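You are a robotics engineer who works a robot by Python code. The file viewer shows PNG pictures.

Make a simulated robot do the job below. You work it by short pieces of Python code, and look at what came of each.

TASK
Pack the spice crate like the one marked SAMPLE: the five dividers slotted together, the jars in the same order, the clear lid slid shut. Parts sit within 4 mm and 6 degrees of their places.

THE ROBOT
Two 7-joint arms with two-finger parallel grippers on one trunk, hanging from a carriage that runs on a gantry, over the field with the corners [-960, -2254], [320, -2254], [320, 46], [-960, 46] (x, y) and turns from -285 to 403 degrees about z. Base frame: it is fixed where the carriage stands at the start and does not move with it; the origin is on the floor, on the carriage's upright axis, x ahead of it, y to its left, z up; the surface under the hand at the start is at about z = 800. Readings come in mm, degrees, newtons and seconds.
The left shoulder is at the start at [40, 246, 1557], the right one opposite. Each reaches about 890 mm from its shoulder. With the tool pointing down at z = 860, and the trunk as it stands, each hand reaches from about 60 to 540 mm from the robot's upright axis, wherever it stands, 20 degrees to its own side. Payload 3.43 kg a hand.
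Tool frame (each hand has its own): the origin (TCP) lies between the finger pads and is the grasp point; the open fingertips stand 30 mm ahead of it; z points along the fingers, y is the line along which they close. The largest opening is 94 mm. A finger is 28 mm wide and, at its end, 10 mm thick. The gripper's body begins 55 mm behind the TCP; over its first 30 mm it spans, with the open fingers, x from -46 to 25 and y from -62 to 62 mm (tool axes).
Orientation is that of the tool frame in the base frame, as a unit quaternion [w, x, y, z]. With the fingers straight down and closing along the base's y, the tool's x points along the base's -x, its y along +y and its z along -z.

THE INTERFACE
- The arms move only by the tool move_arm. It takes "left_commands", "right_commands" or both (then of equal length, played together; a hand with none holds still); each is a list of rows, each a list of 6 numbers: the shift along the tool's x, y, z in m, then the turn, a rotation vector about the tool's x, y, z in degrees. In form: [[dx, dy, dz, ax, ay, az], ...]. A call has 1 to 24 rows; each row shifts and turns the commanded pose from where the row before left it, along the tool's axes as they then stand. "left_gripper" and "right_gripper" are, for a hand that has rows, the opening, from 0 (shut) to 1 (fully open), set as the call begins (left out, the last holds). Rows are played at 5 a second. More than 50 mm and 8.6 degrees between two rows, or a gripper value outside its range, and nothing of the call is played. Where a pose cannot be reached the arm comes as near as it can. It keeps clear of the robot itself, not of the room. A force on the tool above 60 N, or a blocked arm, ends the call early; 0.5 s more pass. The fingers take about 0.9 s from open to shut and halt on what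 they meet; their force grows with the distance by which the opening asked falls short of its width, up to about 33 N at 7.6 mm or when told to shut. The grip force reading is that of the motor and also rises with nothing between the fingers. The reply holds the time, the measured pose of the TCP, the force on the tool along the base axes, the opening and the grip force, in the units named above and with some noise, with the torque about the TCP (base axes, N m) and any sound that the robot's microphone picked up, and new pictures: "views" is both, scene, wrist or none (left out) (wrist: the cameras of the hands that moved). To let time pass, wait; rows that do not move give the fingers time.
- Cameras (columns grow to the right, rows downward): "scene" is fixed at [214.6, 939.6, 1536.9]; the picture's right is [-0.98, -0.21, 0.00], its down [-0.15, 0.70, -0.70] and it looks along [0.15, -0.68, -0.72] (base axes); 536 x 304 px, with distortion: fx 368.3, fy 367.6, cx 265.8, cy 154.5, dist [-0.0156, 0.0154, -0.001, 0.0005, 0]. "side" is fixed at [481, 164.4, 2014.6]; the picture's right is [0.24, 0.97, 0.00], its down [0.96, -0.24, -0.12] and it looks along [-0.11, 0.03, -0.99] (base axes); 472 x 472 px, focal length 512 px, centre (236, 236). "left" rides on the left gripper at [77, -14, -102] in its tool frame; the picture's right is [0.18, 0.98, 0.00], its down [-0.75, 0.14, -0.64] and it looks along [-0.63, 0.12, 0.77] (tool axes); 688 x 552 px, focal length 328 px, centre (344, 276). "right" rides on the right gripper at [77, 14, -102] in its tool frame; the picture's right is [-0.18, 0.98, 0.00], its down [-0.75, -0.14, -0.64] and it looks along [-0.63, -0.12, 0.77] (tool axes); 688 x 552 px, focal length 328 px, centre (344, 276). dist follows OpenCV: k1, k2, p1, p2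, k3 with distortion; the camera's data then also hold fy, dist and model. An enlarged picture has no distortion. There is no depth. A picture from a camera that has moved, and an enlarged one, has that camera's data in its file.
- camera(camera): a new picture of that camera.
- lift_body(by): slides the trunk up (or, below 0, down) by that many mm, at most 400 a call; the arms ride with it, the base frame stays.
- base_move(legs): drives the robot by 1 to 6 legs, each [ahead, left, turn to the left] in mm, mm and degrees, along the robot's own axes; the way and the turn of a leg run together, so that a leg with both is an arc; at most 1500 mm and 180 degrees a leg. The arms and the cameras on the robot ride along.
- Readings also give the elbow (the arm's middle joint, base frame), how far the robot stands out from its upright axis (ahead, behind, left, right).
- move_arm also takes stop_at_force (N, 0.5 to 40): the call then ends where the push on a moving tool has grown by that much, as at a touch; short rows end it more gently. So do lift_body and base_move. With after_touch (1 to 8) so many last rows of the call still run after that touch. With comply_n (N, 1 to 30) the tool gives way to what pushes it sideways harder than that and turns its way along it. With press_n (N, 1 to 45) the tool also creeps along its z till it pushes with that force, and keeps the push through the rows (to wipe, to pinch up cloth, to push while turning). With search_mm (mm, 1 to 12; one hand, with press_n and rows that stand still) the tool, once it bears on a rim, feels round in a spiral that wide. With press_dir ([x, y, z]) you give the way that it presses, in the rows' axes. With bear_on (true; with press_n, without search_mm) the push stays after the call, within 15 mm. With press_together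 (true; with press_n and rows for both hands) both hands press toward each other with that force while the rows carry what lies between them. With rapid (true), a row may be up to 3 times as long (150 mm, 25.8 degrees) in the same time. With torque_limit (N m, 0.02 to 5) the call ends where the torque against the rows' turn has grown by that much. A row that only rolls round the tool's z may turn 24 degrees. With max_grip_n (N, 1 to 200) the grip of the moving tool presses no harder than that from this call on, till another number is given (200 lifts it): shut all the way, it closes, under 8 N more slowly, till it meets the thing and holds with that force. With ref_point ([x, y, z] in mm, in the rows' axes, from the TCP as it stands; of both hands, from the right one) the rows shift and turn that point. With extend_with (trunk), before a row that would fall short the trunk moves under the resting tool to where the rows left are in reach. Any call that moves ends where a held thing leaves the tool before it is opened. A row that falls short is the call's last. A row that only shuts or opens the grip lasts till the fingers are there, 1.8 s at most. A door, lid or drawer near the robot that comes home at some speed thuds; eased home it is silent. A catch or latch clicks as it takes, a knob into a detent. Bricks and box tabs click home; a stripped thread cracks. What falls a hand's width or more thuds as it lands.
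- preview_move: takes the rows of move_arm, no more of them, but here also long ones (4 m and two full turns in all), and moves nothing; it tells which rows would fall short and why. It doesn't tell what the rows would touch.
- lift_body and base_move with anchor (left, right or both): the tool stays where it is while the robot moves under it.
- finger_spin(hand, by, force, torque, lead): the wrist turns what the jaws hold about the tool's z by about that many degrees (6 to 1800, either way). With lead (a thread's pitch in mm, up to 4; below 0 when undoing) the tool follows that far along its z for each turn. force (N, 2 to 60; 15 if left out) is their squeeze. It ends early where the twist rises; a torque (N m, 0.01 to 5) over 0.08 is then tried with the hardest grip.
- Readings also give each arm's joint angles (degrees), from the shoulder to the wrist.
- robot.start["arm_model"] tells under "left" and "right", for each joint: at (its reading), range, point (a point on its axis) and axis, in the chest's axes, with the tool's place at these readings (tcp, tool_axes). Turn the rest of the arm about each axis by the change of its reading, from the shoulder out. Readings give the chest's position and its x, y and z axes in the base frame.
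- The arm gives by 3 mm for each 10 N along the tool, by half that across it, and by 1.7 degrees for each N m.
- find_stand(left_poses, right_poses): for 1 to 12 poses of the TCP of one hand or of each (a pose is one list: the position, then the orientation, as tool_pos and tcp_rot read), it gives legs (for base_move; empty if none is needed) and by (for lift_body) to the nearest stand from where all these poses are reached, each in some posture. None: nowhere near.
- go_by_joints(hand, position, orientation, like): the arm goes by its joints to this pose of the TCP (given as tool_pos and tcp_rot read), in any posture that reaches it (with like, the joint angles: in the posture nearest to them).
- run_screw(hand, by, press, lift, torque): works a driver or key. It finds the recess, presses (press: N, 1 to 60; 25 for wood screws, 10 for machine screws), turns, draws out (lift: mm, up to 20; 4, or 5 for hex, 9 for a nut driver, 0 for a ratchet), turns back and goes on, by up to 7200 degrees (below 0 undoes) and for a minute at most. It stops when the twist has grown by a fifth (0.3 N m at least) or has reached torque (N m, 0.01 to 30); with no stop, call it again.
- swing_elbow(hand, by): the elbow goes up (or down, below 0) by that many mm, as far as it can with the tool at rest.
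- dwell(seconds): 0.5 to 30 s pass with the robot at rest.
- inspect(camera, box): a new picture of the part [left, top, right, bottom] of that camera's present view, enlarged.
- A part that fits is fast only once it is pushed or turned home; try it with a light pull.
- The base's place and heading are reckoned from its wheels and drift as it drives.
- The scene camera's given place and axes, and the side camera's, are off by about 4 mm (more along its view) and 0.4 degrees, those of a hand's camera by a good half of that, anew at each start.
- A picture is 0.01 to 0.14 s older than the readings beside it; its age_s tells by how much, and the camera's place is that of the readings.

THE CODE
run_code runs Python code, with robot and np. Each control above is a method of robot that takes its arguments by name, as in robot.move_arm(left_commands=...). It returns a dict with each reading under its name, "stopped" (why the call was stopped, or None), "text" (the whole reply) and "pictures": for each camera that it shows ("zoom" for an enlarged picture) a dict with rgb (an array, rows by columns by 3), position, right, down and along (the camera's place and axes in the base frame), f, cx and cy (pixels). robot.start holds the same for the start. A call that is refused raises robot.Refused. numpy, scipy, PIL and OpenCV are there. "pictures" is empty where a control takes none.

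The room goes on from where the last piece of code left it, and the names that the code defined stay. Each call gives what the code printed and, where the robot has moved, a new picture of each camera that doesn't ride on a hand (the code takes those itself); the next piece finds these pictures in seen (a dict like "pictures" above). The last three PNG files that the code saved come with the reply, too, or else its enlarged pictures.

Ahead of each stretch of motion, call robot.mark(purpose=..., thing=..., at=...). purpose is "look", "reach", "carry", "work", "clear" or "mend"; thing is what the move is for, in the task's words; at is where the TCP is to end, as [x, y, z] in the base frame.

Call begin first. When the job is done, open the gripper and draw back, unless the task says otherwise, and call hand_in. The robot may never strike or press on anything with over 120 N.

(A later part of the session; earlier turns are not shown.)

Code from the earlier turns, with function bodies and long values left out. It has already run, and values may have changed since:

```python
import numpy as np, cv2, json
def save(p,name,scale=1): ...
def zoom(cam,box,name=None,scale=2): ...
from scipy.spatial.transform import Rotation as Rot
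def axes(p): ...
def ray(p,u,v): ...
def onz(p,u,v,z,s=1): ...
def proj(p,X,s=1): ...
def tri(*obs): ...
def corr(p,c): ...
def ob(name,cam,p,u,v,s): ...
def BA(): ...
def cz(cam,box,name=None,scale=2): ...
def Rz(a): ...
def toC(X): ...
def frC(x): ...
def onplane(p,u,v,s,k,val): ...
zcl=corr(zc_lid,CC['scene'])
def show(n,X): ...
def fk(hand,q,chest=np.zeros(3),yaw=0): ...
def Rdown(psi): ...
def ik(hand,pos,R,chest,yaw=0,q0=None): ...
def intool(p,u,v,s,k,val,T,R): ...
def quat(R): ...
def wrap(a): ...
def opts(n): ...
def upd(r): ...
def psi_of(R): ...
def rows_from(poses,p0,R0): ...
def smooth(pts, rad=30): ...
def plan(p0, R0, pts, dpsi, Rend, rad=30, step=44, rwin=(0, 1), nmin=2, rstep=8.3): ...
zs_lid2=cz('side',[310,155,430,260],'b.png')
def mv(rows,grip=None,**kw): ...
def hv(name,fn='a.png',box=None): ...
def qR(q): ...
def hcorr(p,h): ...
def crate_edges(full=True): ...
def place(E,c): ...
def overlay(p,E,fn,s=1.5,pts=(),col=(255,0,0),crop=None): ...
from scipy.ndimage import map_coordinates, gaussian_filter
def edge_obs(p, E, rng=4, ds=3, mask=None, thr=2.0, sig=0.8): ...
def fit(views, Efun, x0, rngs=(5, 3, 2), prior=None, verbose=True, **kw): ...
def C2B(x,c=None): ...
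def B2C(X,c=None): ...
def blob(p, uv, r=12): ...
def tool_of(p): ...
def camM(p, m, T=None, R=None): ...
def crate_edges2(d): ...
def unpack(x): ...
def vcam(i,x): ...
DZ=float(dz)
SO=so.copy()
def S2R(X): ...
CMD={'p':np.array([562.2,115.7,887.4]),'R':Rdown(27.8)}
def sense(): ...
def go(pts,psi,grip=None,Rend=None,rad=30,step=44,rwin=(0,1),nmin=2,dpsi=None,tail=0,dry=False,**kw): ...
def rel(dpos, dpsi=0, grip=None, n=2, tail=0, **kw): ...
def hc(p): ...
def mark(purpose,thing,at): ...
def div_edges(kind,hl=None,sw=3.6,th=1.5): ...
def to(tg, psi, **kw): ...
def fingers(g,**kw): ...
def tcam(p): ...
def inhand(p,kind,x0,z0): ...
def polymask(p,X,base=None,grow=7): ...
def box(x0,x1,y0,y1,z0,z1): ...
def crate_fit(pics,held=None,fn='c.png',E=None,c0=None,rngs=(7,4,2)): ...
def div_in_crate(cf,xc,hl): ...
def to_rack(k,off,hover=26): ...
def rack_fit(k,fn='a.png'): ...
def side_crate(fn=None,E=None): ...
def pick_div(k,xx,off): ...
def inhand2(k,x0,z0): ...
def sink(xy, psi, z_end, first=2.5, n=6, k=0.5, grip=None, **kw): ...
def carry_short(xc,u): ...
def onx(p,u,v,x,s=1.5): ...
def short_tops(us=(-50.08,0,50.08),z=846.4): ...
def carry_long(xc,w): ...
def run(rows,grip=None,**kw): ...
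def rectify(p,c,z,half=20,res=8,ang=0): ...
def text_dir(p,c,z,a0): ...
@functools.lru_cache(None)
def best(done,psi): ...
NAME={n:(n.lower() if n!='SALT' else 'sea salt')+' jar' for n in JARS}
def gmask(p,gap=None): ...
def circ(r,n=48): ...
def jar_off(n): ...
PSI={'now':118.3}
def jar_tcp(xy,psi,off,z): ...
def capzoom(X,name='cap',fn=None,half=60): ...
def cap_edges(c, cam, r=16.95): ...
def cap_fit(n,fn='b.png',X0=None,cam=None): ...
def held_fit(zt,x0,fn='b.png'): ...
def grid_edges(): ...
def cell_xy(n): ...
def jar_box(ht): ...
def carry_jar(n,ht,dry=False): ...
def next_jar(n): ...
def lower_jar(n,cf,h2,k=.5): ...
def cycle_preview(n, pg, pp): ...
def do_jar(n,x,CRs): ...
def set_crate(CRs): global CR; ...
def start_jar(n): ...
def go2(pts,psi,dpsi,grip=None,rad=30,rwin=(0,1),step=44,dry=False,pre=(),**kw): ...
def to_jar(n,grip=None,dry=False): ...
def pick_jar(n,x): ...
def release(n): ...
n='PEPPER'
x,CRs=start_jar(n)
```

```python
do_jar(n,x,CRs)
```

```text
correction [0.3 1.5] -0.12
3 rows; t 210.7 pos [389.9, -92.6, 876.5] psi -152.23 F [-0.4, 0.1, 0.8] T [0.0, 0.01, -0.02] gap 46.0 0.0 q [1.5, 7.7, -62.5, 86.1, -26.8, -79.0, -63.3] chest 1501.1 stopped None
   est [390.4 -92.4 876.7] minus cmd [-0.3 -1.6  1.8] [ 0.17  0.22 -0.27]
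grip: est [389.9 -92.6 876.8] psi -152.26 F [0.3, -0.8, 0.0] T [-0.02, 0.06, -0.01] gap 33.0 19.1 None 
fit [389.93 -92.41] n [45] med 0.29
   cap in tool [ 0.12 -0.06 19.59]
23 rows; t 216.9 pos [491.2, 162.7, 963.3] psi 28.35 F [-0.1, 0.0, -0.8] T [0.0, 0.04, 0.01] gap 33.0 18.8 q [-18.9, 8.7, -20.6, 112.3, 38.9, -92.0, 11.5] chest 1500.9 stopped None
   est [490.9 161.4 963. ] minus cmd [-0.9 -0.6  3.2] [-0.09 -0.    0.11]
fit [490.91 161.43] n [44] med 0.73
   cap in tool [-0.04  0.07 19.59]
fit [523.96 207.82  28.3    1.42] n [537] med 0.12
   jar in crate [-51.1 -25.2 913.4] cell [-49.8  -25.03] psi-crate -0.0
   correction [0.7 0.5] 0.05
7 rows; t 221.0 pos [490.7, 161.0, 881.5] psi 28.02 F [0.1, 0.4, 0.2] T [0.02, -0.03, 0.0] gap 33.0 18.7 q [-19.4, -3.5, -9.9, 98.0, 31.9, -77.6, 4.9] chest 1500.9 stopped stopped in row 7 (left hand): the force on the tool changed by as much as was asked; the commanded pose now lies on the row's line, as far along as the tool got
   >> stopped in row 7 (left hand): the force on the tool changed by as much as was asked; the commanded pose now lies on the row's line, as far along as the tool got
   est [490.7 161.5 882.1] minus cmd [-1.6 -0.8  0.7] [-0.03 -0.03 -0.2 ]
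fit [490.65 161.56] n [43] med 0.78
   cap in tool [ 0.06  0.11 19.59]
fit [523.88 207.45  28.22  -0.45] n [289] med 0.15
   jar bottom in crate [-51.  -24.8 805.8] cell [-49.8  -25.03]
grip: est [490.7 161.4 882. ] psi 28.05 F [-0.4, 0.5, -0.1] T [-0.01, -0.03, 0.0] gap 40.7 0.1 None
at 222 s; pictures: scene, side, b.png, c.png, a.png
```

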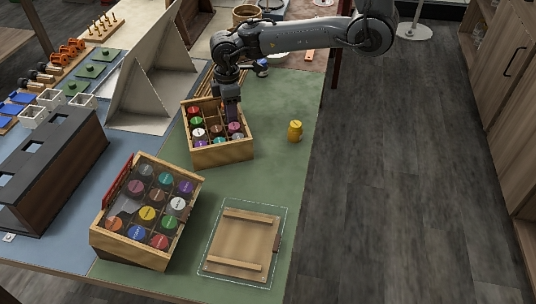

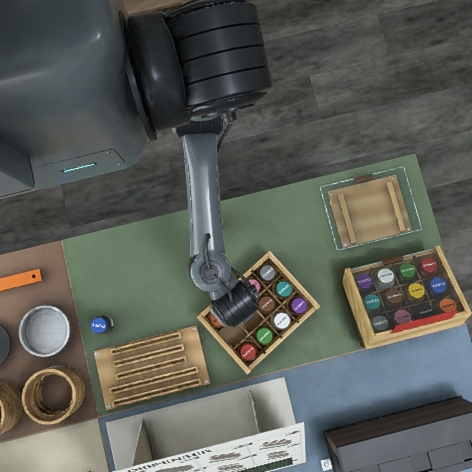

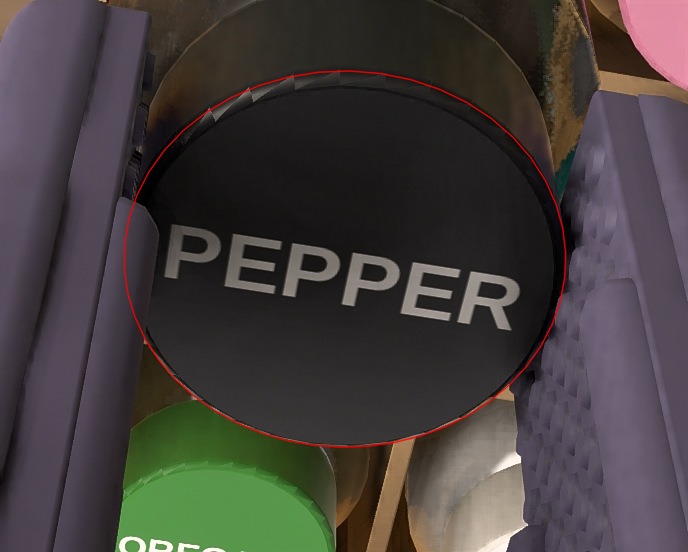

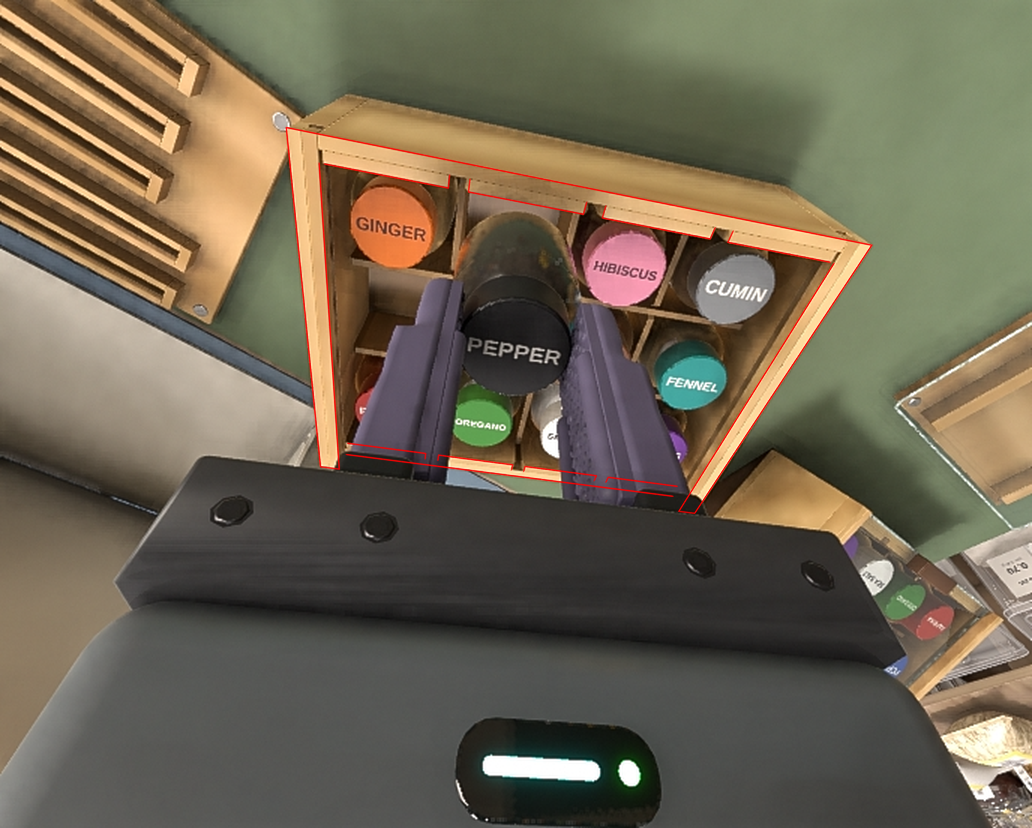

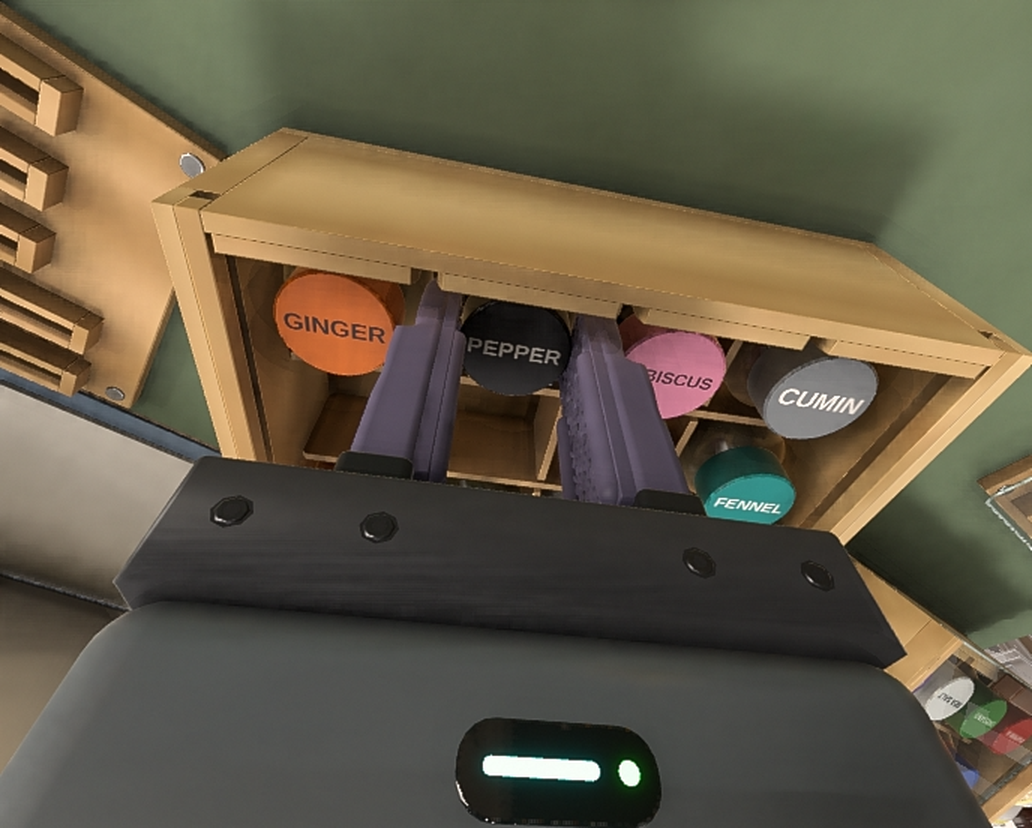

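```python
def release(n):
    mark('clear',NAME[n],CMD['p']+[0,0,50]);return fingers(38.2)
n='POPPY';x,CRs=start_jar(n)
```

```text
every row is in reach
12 rows; t 225.6 pos [464.9, -149.1, 906.7] psi 68.40 F [-0.6, 0.0, 0.3] T [-0.02, 0.01, 0.02] gap 36.7 0.0 q [1.0, -9.0, -59.1, 75.2, 32.5, -82.4, 95.6] chest 1500.2 stopped None
   est [ 465.4 -149.4  906.9] minus cmd [-2.6 -4.1  1.9] [ 0.16 -0.26  0.1 ]
fit [ 468.37 -144.61] n [84] med 0.51
   jar at [ 468.4 -144.6] expected [ 467.2 -144.2]
fit [524.57 206.02  28.35] n [491] med 0.08
[523.82 208.36  28.09]
at 226 s; pictures: scene, side, a.png, b.png, c.png
```

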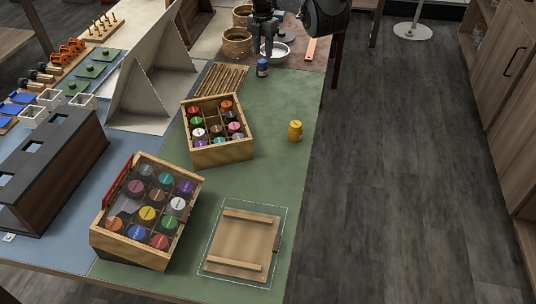

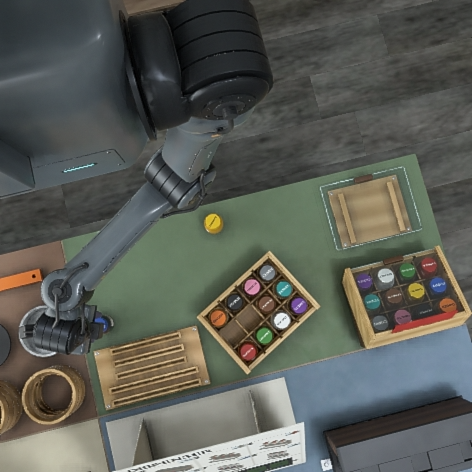

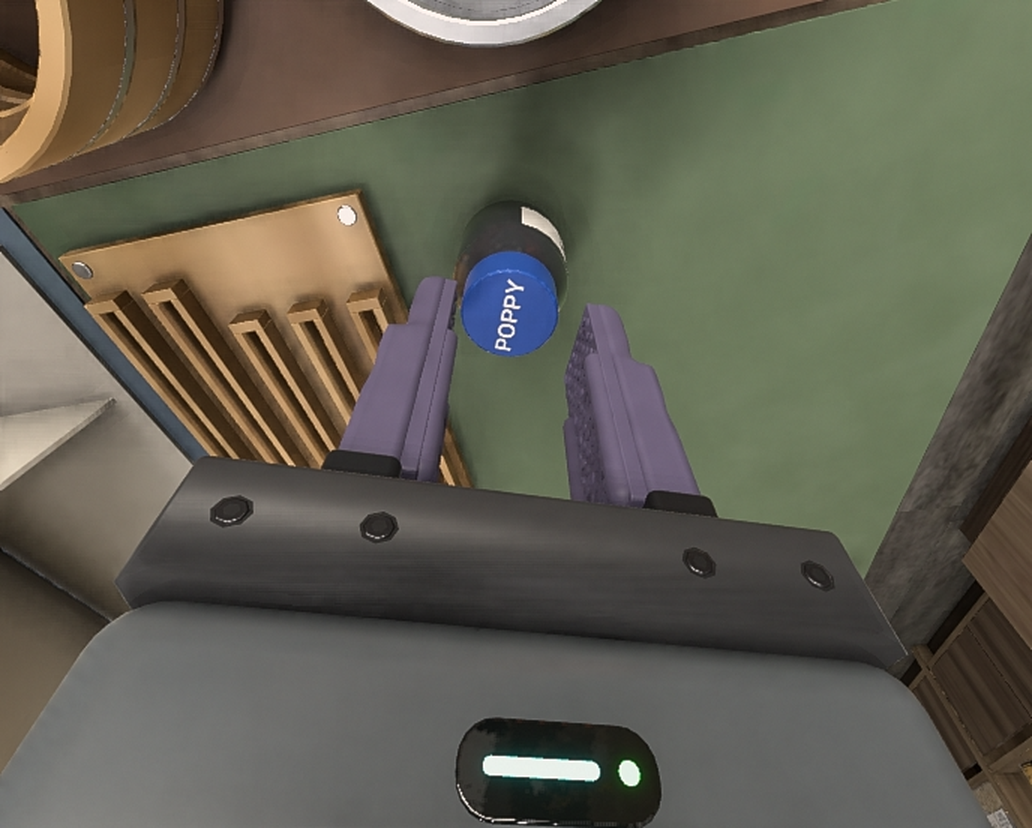

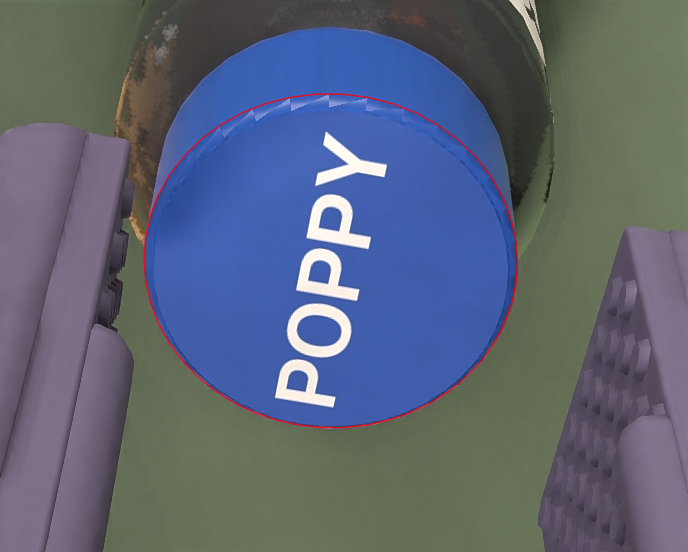

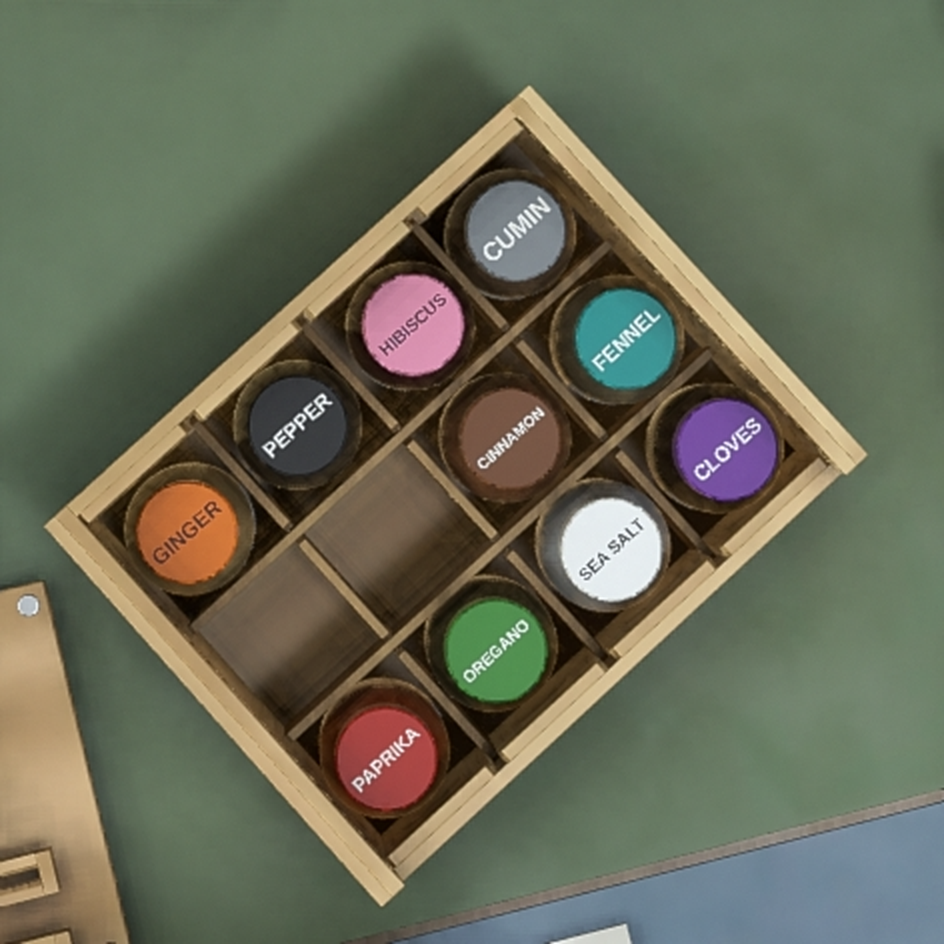

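```python
do_jar(n,x,CRs)
n='TURMERIC';x,CRs=start_jar(n)
```

```text
correction [1.9 3. ] -0.06
3 rows; t 227.6 pos [468.2, -141.9, 875.8] psi 68.40 F [-0.4, -0.1, -0.2] T [0.0, -0.04, -0.01] gap 46.0 0.0 q [1.1, -8.7, -55.3, 70.5, 19.5, -78.0, 104.8] chest 1500.0 stopped None
   est [ 467.7 -142.5  875.9] minus cmd [-1.8  0.4  1. ] [0.15 0.18 0.1 ]
grip: est [ 468.2 -142.7  875.8] psi 68.37 F [-0.4, 0.0, -0.2] T [0.01, 0.03, 0.0] gap 32.8 18.9 None 
fit [ 467.44 -144.36] n [43] med 0.49
   cap in tool [ 1.73  0.08 18.6 ]
17 rows; t 232.9 pos [559.9, 140.7, 959.6] psi -61.85 F [-0.2, 0.0, 0.1] T [0.0, 0.03, 0.0] gap 32.8 18.7 q [-8.3, -2.5, 0.2, 101.1, -43.2, -93.6, -19.5] chest 1500.0 stopped None
   est [560.1 140.8 959.4] minus cmd [-0.2  1.   0.6] [-0.1  -0.23 -0.13]
fit [559.42 142.15] n [43] med 0.48
   cap in tool [ 1.55 -0.04 18.6 ]
fit [524.16 207.31  28.28   0.33] n [264] med 0.12
   jar in crate [  0.3 -74.2 910.8] cell [  0.35 -75.1 ] psi-crate -90.2
   correction [ 0.6 -0.4] 0.16
7 rows; t 236.9 pos [562.7, 140.1, 881.8] psi -61.85 F [0.5, 0.5, 1.3] T [0.07, -0.01, -0.01] gap 32.8 18.9 q [-3.9, 8.5, -12.1, 86.4, -38.2, -78.0, -11.5] chest 1500.3 stopped stopped in row 7 (left hand): the force on the tool changed by as much as was asked; the commanded pose now lies on the row's line, as far along as the tool got
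   >> stopped in row 7 (left hand): the force on the tool changed by as much as was asked; the commanded pose now lies on the row's line, as far along as the tool got
   est [562.8 140.4 881.7] minus cmd [1.9 0.8 0.7] [ 0.03 -0.2  -0.18]
fit [562.25 141.7 ] n [41] med 0.23
   cap in tool [ 1.46  0.03 18.6 ]
fit [524.52 208.12  28.18   0.31] n [283] med 0.25
   jar bottom in crate [  2.1 -76.4 805.6] cell [  0.35 -75.1 ]
grip: est [562.2 139.7 881. ] psi -61.82 F [0.4, -1.1, -0.6] T [0.0, 0.01, 0.01] gap 38.0 0.1 None 
every row is in reach
10 rows; t 240.3 pos [302.3, 158.4, 906.1] psi -46.41 F [0.2, 0.7, 0.4] T [0.01, 0.01, 0.02] gap 38.0 0.0 q [-36.4, 37.8, -33.2, 118.4, -12.4, -67.5, 13.4] chest 1500.3 stopped None
   est [302.6 158.5 906.7] minus cmd [0.3 0.7 1.7] [ 0.16 -0.27  0.08]
fit [301.9  158.11] n [84] med 0.26
   jar at [301.9 158.1] expected [301.5 158.9]
fit [525.01 206.06  28.51] n [490] med 0.07
[524.26 208.4   28.25]
at 240 s; pictures: scene, side, a.png, b.png, c.png
```

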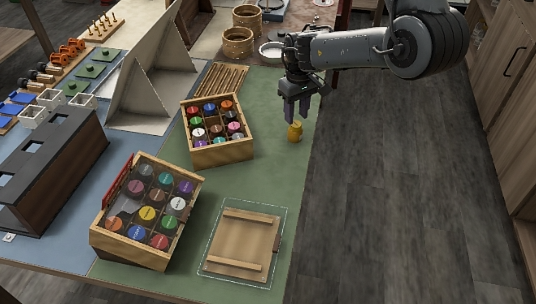

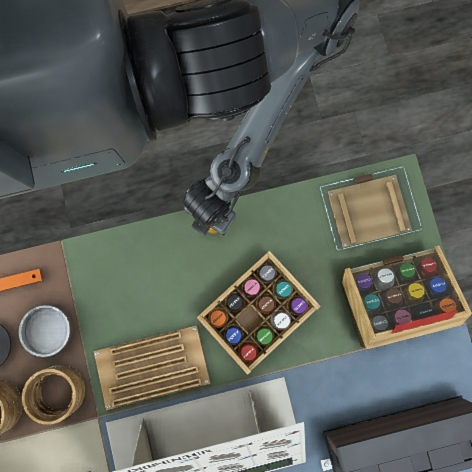

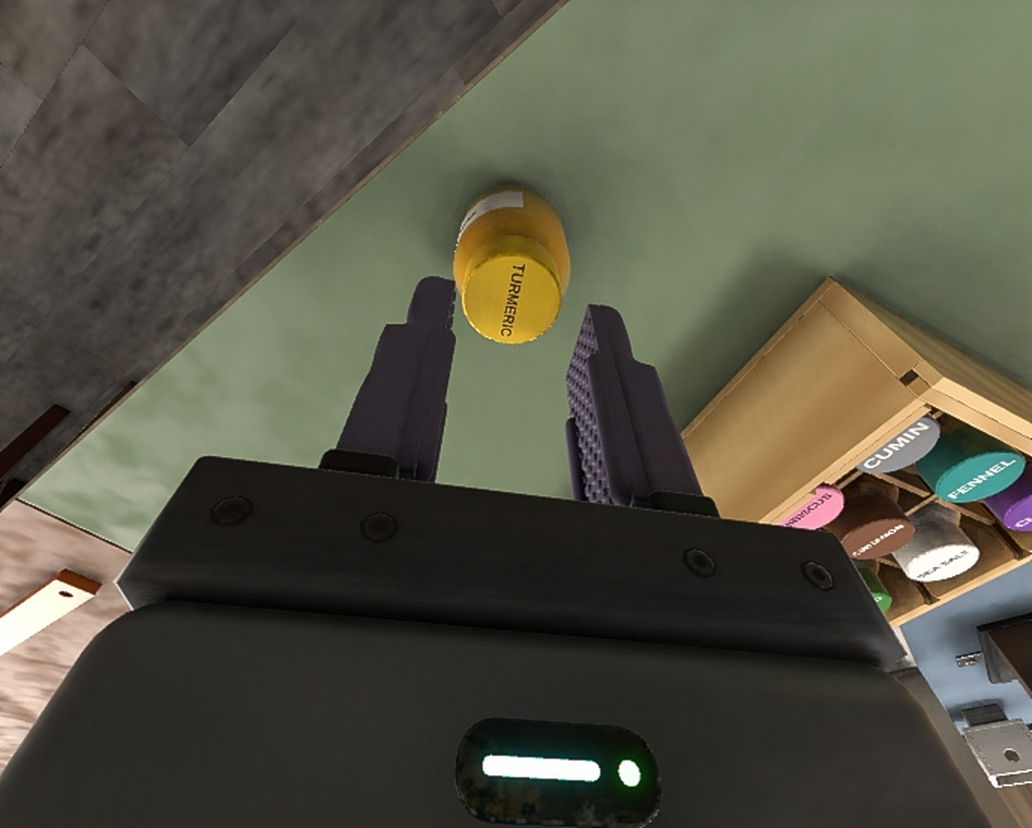

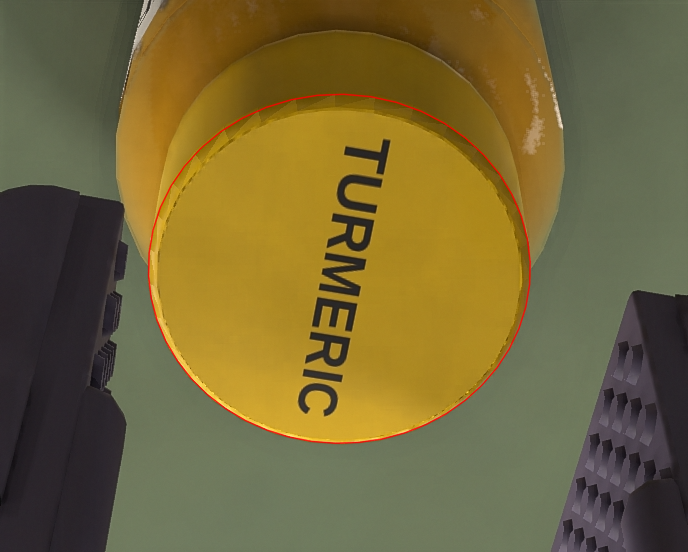

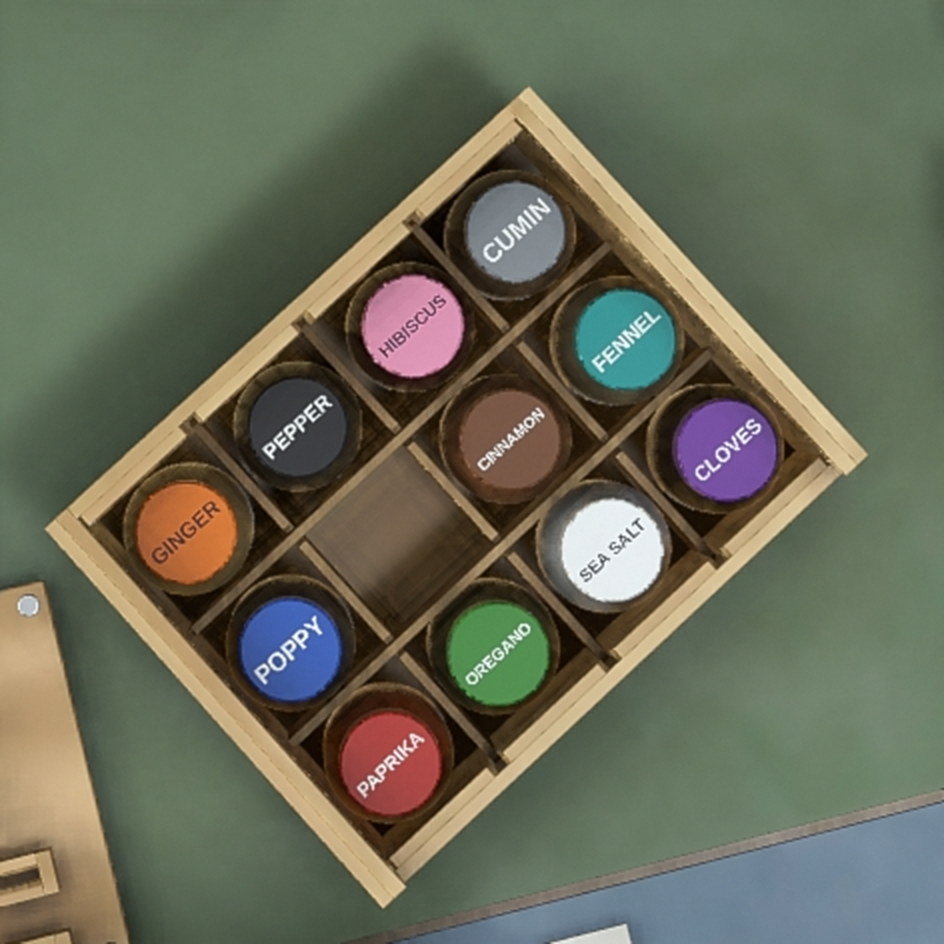

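```python
_,zs=side_crate();cs=CRs+SO
def cell_lines(x):
    z=846.4-DZ;E=[]
    for w in x[:2]:
        for s in(1.5,-1.5): E.append(((w+s,-44,z),(w+s,-6,z)))
    for u in x[2:]:
        for s in(1.5,-1.5): E.append(((-18,u+s,z),(18,u+s,z)))
    return place(np.array(E),cs)
gl=fit([(zs,None,1)],cell_lines,[25.5,-24.5,-50,0],rngs=(3,2),ds=1);overlay(zs,cell_lines(gl),'d.png',2)
cc=np.array([gl[:2].mean(),gl[2:].mean()]);print(cc)
_cell=cell_xy
def cell_xy(n): return cc if n=='TURMERIC' else _cell(n)
assert np.abs(cc-_cell(n)).max()<1.5
do_jar(n,x,CRs)
```

```text
fit [525.01 206.06  28.51] n [490] med 0.07
fit [ 25.62 -24.47 -50.14  -0.55] n [293] med 0.1
[  0.58 -25.35]
   correction [-0.6 -0.1] -0.05
3 rows; t 241.8 pos [300.7, 156.7, 874.6] psi -46.41 F [-0.6, -0.2, 0.5] T [0.03, -0.01, 0.01] gap 45.8 0.0 q [-33.1, 37.0, -37.4, 112.0, -8.5, -63.9, 11.7] chest 1500.3 stopped None
   est [300.8 156.9 875. ] minus cmd [-1.  -0.9  0. ] [ 0.16 -0.2   0.09]
grip: est [301.3 156.6 875.5] psi -46.46 F [-0.3, 0.0, 0.2] T [0.02, -0.01, 0.0] gap 32.9 19.0 None 
fit [301.6 156.5] n [44] med 0.22
   cap in tool [-0.25  0.04 18.3 ]
21 rows; t 247.7 pos [537.9, 185.7, 958.3] psi 118.66 F [0.6, 0.1, -0.8] T [0.02, 0.02, 0.02] gap 32.9 19.3 q [-12.2, 5.3, -14.5, 105.4, 38.2, -93.2, 95.6] chest 1500.3 stopped None
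   est [538.3 186.  957.8] minus cmd [ 1.3  0.7 -0.7] [0.03 0.18 0.26]
fit [538.07 186.22] n [45] med 0.26
   cap in tool [-0.32  0.04 18.3 ]
fit [524.24 208.03  28.48  -0.18] n [396] med 0.1
   jar in crate [  1.7 -25.7 909.5] cell [  0.58 -25.35] psi-crate 90.1
   correction [-0.7  0.1] -0.02
7 rows; t 251.7 pos [535.1, 186.8, 882.0] psi 118.41 F [1.1, 0.4, 0.9] T [0.01, 0.0, -0.02] gap 32.9 18.8 q [-11.8, -5.3, -4.4, 91.8, 32.9, -78.9, 89.1] chest 1500.3 stopped stopped in row 7 (left hand): the force on the tool changed by as much as was asked; the commanded pose now lies on the row's line, as far along as the tool got
   >> stopped in row 7 (left hand): the force on the tool changed by as much as was asked; the commanded pose now lies on the row's line, as far along as the tool got
   est [534.9 186.5 881.7] minus cmd [-1.5  1.   0.7] [-0.01  0.28  0.01]
fit [534.67 186.75] n [43] med 0.28
   cap in tool [-0.31  0.05 18.3 ]
fit [523.21 207.8   28.42   0.56] n [300] med 0.19
   jar bottom in crate [ -0.2 -23.8 805.6] cell [  0.58 -25.35]
grip: est [534.8 186.5 881.6] psi 118.38 F [0.6, 0.2, 0.5] T [0.01, 0.02, -0.02] gap 37.8 0.1 None
at 252 s; pictures: scene, side, b.png, c.png, a.png
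```

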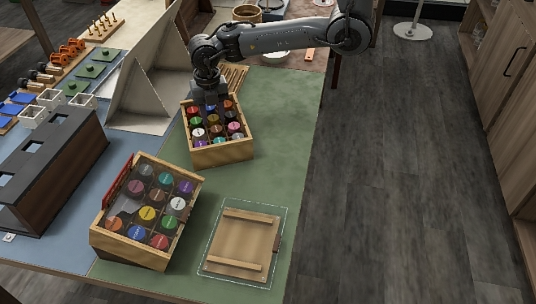

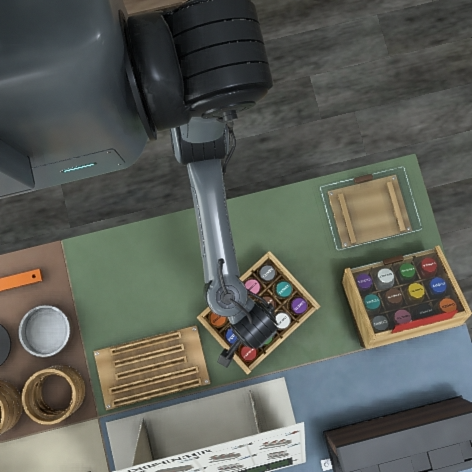

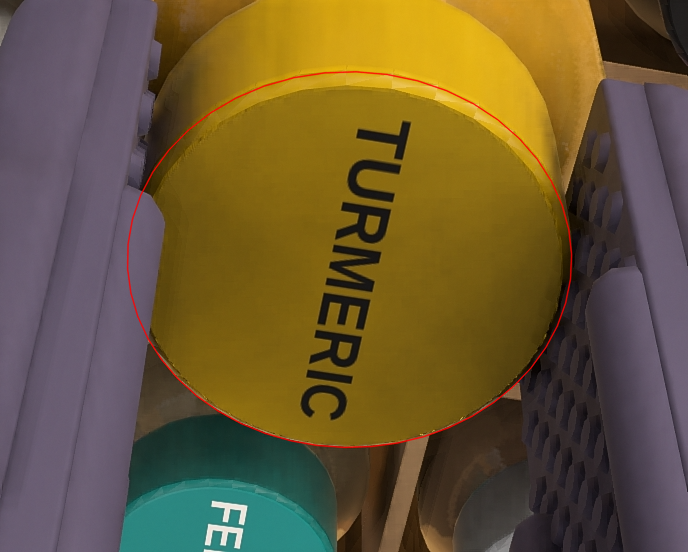

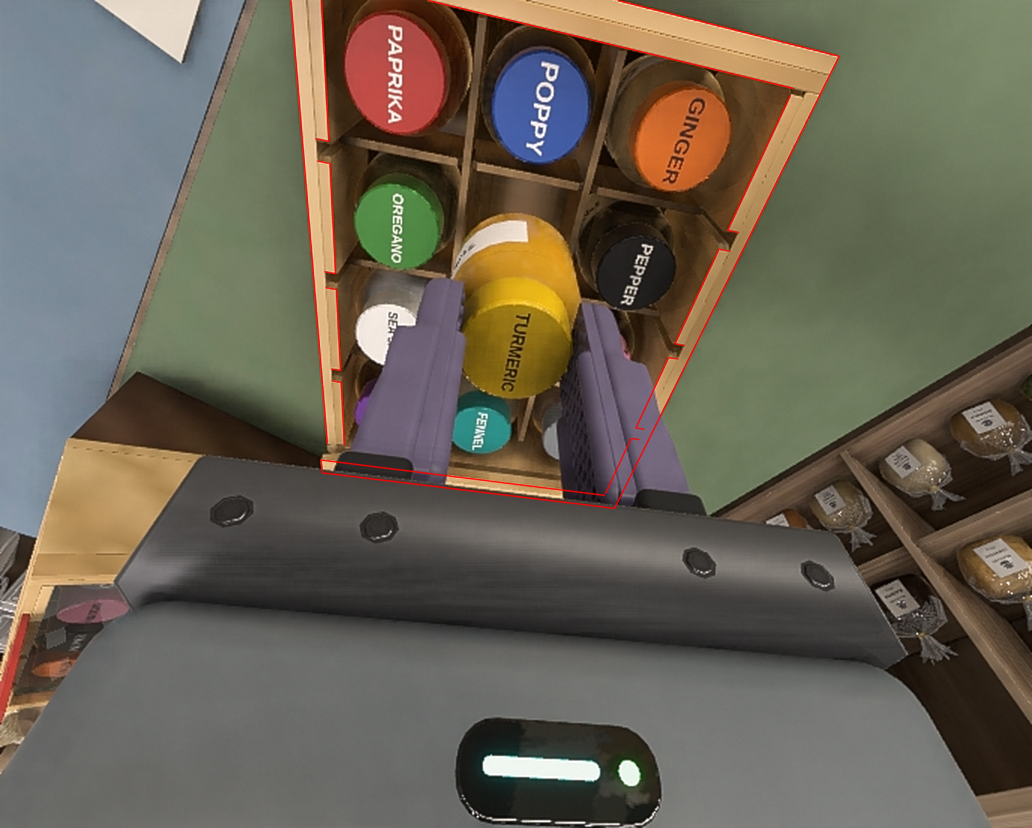

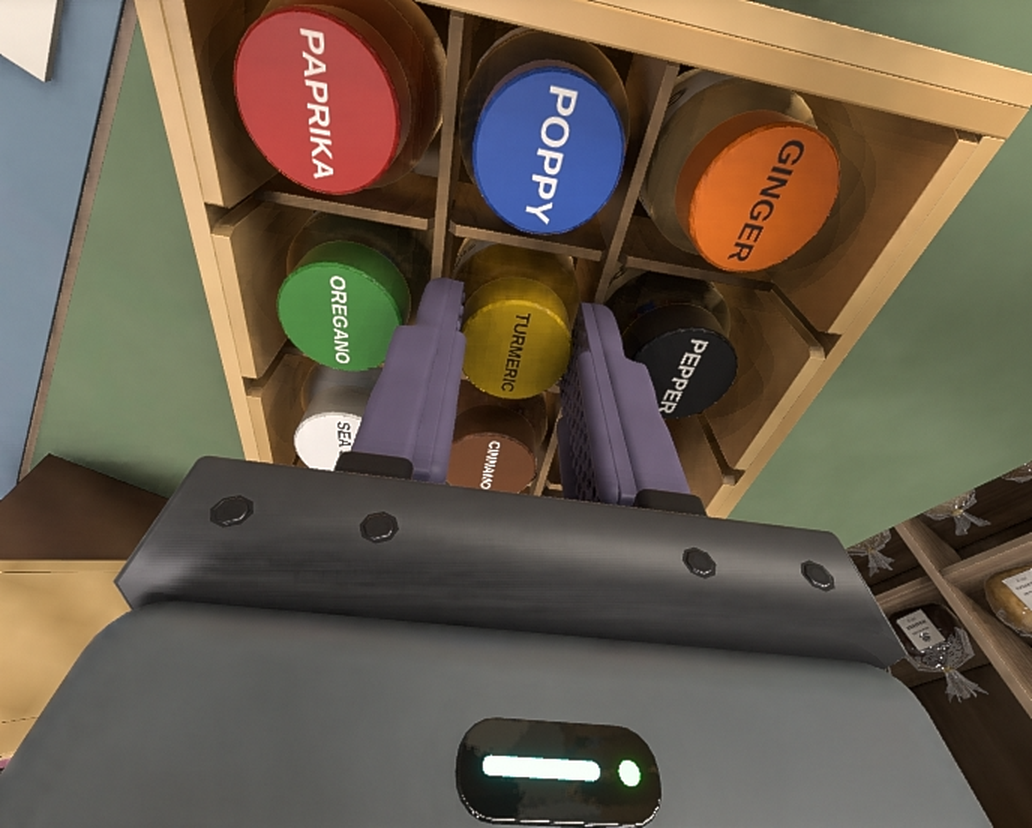

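```python
def lid_edges(hw=103.1,dp=155.7,ch=3.6):
    # origin: middle of the rear edge; x toward the leading edge; top face at z=0
    c=[(0,-hw),(dp-ch,-hw),(dp,-hw+ch),(dp,hw-ch),(dp-ch,hw),(0,hw),(0,25)]
    E=[((*a,0),(*b,0)) for a,b in zip(c[:-1],c[1:])]+[((0,-25,0),(0,-hw,0))]
    return np.array(E,float)
zl3=cz('side',[310,155,430,260]);print('lid picture changed by',np.abs(cv2.blur(zl3['rgb'].astype(float)-zs_lid2['rgb'].astype(float),(9,9))).max().round(0))
lc=[onz(zs_lid2,*uv,818.3,2) for uv in[(80,312),(737,151),(878,634),(873,646),(227,806),(214,797)]];print(np.round(lc,1))
hd=[onz(zs_lid2,*uv,829,2) for uv in[(349,243),(489,208),(496,241),(358,275)]];print(np.round(hd,1))
H=S2R(np.mean(hd,0))+[.3,-1.3,0];print(H)
g=np.r_[H[:2],851.2];mark('reach','clear lid',g)
p0=CMD['p']+[0,0,15]
pts=[np.r_[p0[:2],940],np.r_[g[:2],925],np.r_[g[:2],882]]
print(go2(pts,90,90-PSI['now'],rad=[24,30],rwin=(.06,.9),pre=(6,9),dry=True))
r=go2(pts,90,90-PSI['now'],rad=[24,30],rwin=(.06,.9),pre=(6,9));PSI['now']=90
LH=hv('LH','a.png');LHa=hv('LHa','b.png',[250,100,450,260])
CRs,zs=side_crate('c.png');print(CRs)
```

```text
lid picture changed by 87.0
[[277.8 421.1 818.3]
 [277.3 627.4 818.3]
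 [429.4 627.5 818.3]
 [432.5 625.  818.3]
 [432.8 425.  818.3]
 [429.3 422.  818.3]]
[[278.5 502.5 829. ]
 [278.2 546.2 829. ]
 [288.4 545.5 829. ]
 [288.6 502.6 829. ]]
[284.37 526.3  830.47]
(14, 'every row is in reach')
14 rows; t 256.9 pos [282.5, 526.2, 882.0] psi 90.00 F [-0.5, -0.6, -0.2] T [-0.02, 0.01, -0.01] gap 37.8 0.0 q [-15.3, -0.2, 74.0, 84.7, -56.6, -72.6, 71.7] chest 1500.4 stopped None
   est [282.8 526.4 882.6] minus cmd [-1.6  0.1  0.6] [ 0.08  0.26 -0.07]
fit [525.01 206.06  28.51] n [489] med 0.08
[524.27 208.4   28.25]
at 257 s; pictures: scene, side, a.png, b.png, c.png
```

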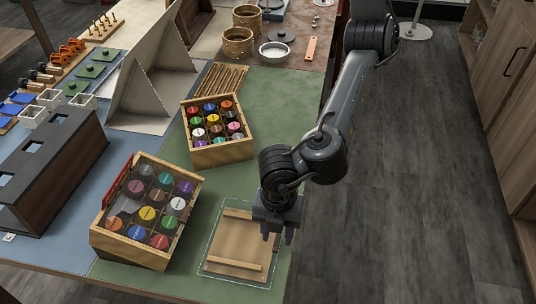

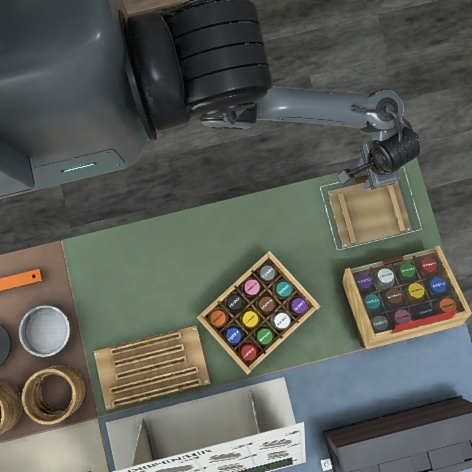

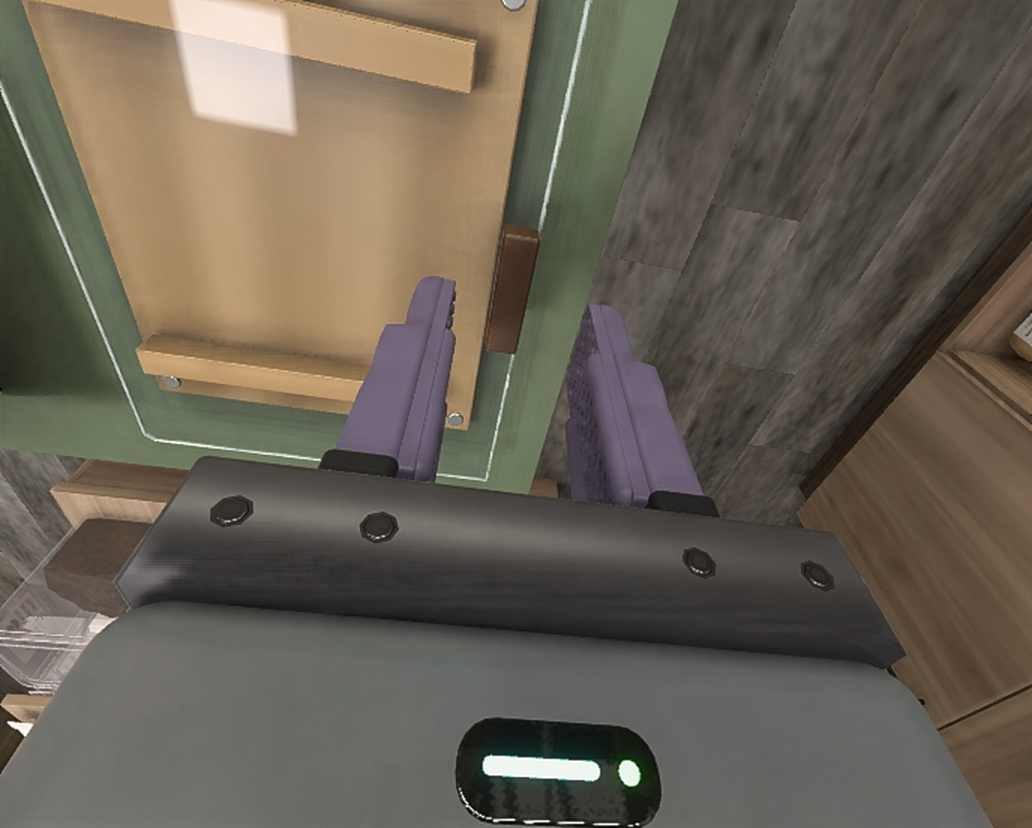

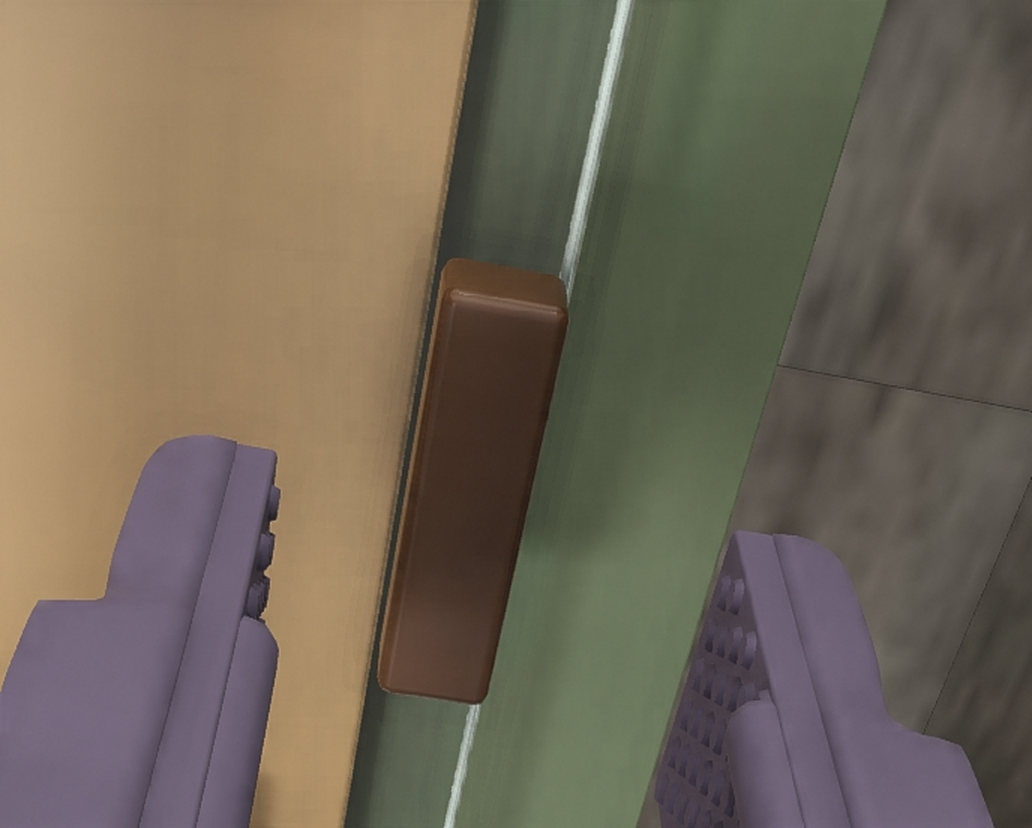

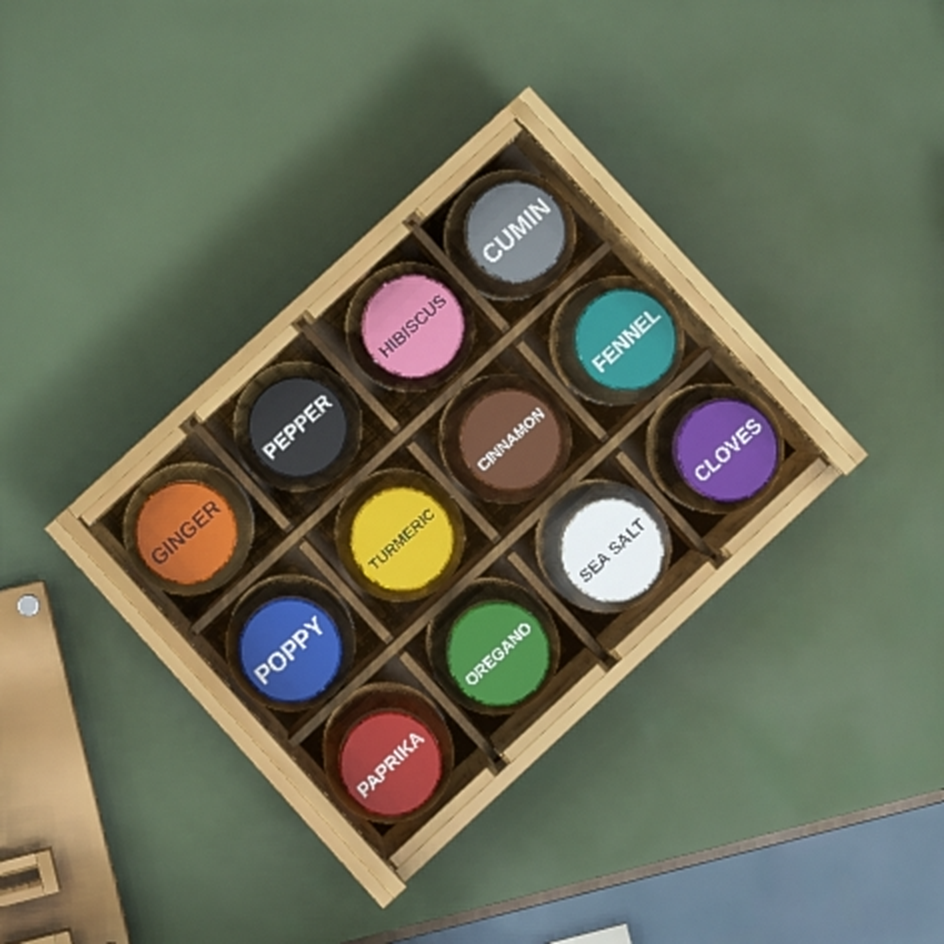

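```python
def ridge_obs(p,E,rng=4,ds=4,mask=None,thr=12,sig=1.0,wd=None):
    im=gaussian_filter(p['rgb'][...,2].astype(float),sig);H,W=im.shape;A=axes(p);out=[]
    for ei,(a,b) in enumerate(E):
        n=max(2,int(np.linalg.norm(b-a)/ds))
        for t in (np.arange(n)+.5)/n:
            X=a+(b-a)*t;zz=((X-p['position'])@A)[2]
            if zz<30: continue
            uv=proj(p,X);d=proj(p,X+(b-a)/np.linalg.norm(b-a))-uv;d/=np.linalg.norm(d);nr=np.array([-d[1],d[0]])
            if not(6<uv[0]<W-6 and 6<uv[1]<H-6) or (mask is not None and mask[int(uv[1]),int(uv[0])]): continue
            w=max(2.5,2.6*p['f']/zz);s=np.arange(-rng,rng+.01,.25)
            def pr(o): 
                return sum(map_coordinates(im,[(uv+(s+o)[:,None]*nr+k*d-.5)[:,1],(uv+(s+o)[:,None]*nr+k*d-.5)[:,0]],order=1,mode='nearest') for k in(-2,0,2))/3
            g=pr(0)-np.maximum(pr(w),pr(-w));i=np.argmax(g)
            if g[i]<thr or i in(0,len(s)-1): continue
            ww=np.clip(g-.5*g[i],0,None)*(np.abs(s-s[i])<w)
            out.append((ei,t,uv+nr*(ww@s/ww.sum()),nr))
    return out
def rfit(views,Efun,x0,rngs=(8,4,3),prior=None):
    global edge_obs
    keep=edge_obs;edge_obs=ridge_obs
    try: return fit(views,Efun,x0,rngs=rngs,prior=prior)
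    finally: edge_obs=keep
def rcam(p):
    # a fixed camera's picture in the robot's frame
    q=dict(p);q['position']=S2R(p['position'])+[0,-.9,0];R=Rz(-SO[2])@axes(p);q['right'],q['down'],q['along']=R.T;return q
def lid_at(x,E):
    # x: position of the rear edge's middle (mid-thickness), yaw, droop, roll
    R=Rz(x[3])@Rot.from_euler('y',x[4],degrees=True).as_matrix()@Rot.from_euler('x',x[5],degrees=True).as_matrix();return E@R.T+x[:3]
zcl2=cz('scene',[190,192,295,295])
xl=rfit([(rcam(zs_lid2),None,1),(rcam(zcl),None,1)],lambda x:lid_at(x,lid_edges(x[6],x[7])),[278.5,526.5,818.5,-.26,0,0,103,155.5])
EL_=lid_edges(xl[6],xl[7])
xh=rfit([(hc(LH),gmask(LH),1),(hc(LHa),gmask(LHa),.6)],lambda x:lid_at(np.r_[x,0,0],EL_),xl[:4],prior=np.array([3,3,1,.5]))
overlay(hc(LH),lid_at(np.r_[xh,0,0],EL_),'a.png')
a=hc(LHa)
for z in(829.5,830.5): print(z,[onz(a,*uv,z-.7,1.5).round(1) for uv in[(449,289),(569,308),(487,705),(384,690)]])
print('handle foot',[onz(a,*uv,820,1.5).round(1) for uv in[(444,258),(565,277)]])
```

```text
fit [277.84 526.79 819.55  -0.09  -0.01  -0.13 103.11 155.54] n [165, 165] med 0.07
fit [278.1  525.66 821.15   0.05] n [67, 9] med 0.06
829.5 [array([289.4, 505.3, 828.8]), array([278.1, 505. , 828.8]), array([277.6, 549.5, 828.8]), array([289. , 549.6, 828.8])]
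830.5 [array([289.4, 504.9, 829.8]), array([278.2, 504.7, 829.8]), array([277.8, 548.8, 829.8]), array([289.1, 548.9, 829.8])]
handle foot [array([289.9, 505.6, 820. ]), array([278.1, 505.3, 820. ])]
at 257 s; pictures: a.png
```

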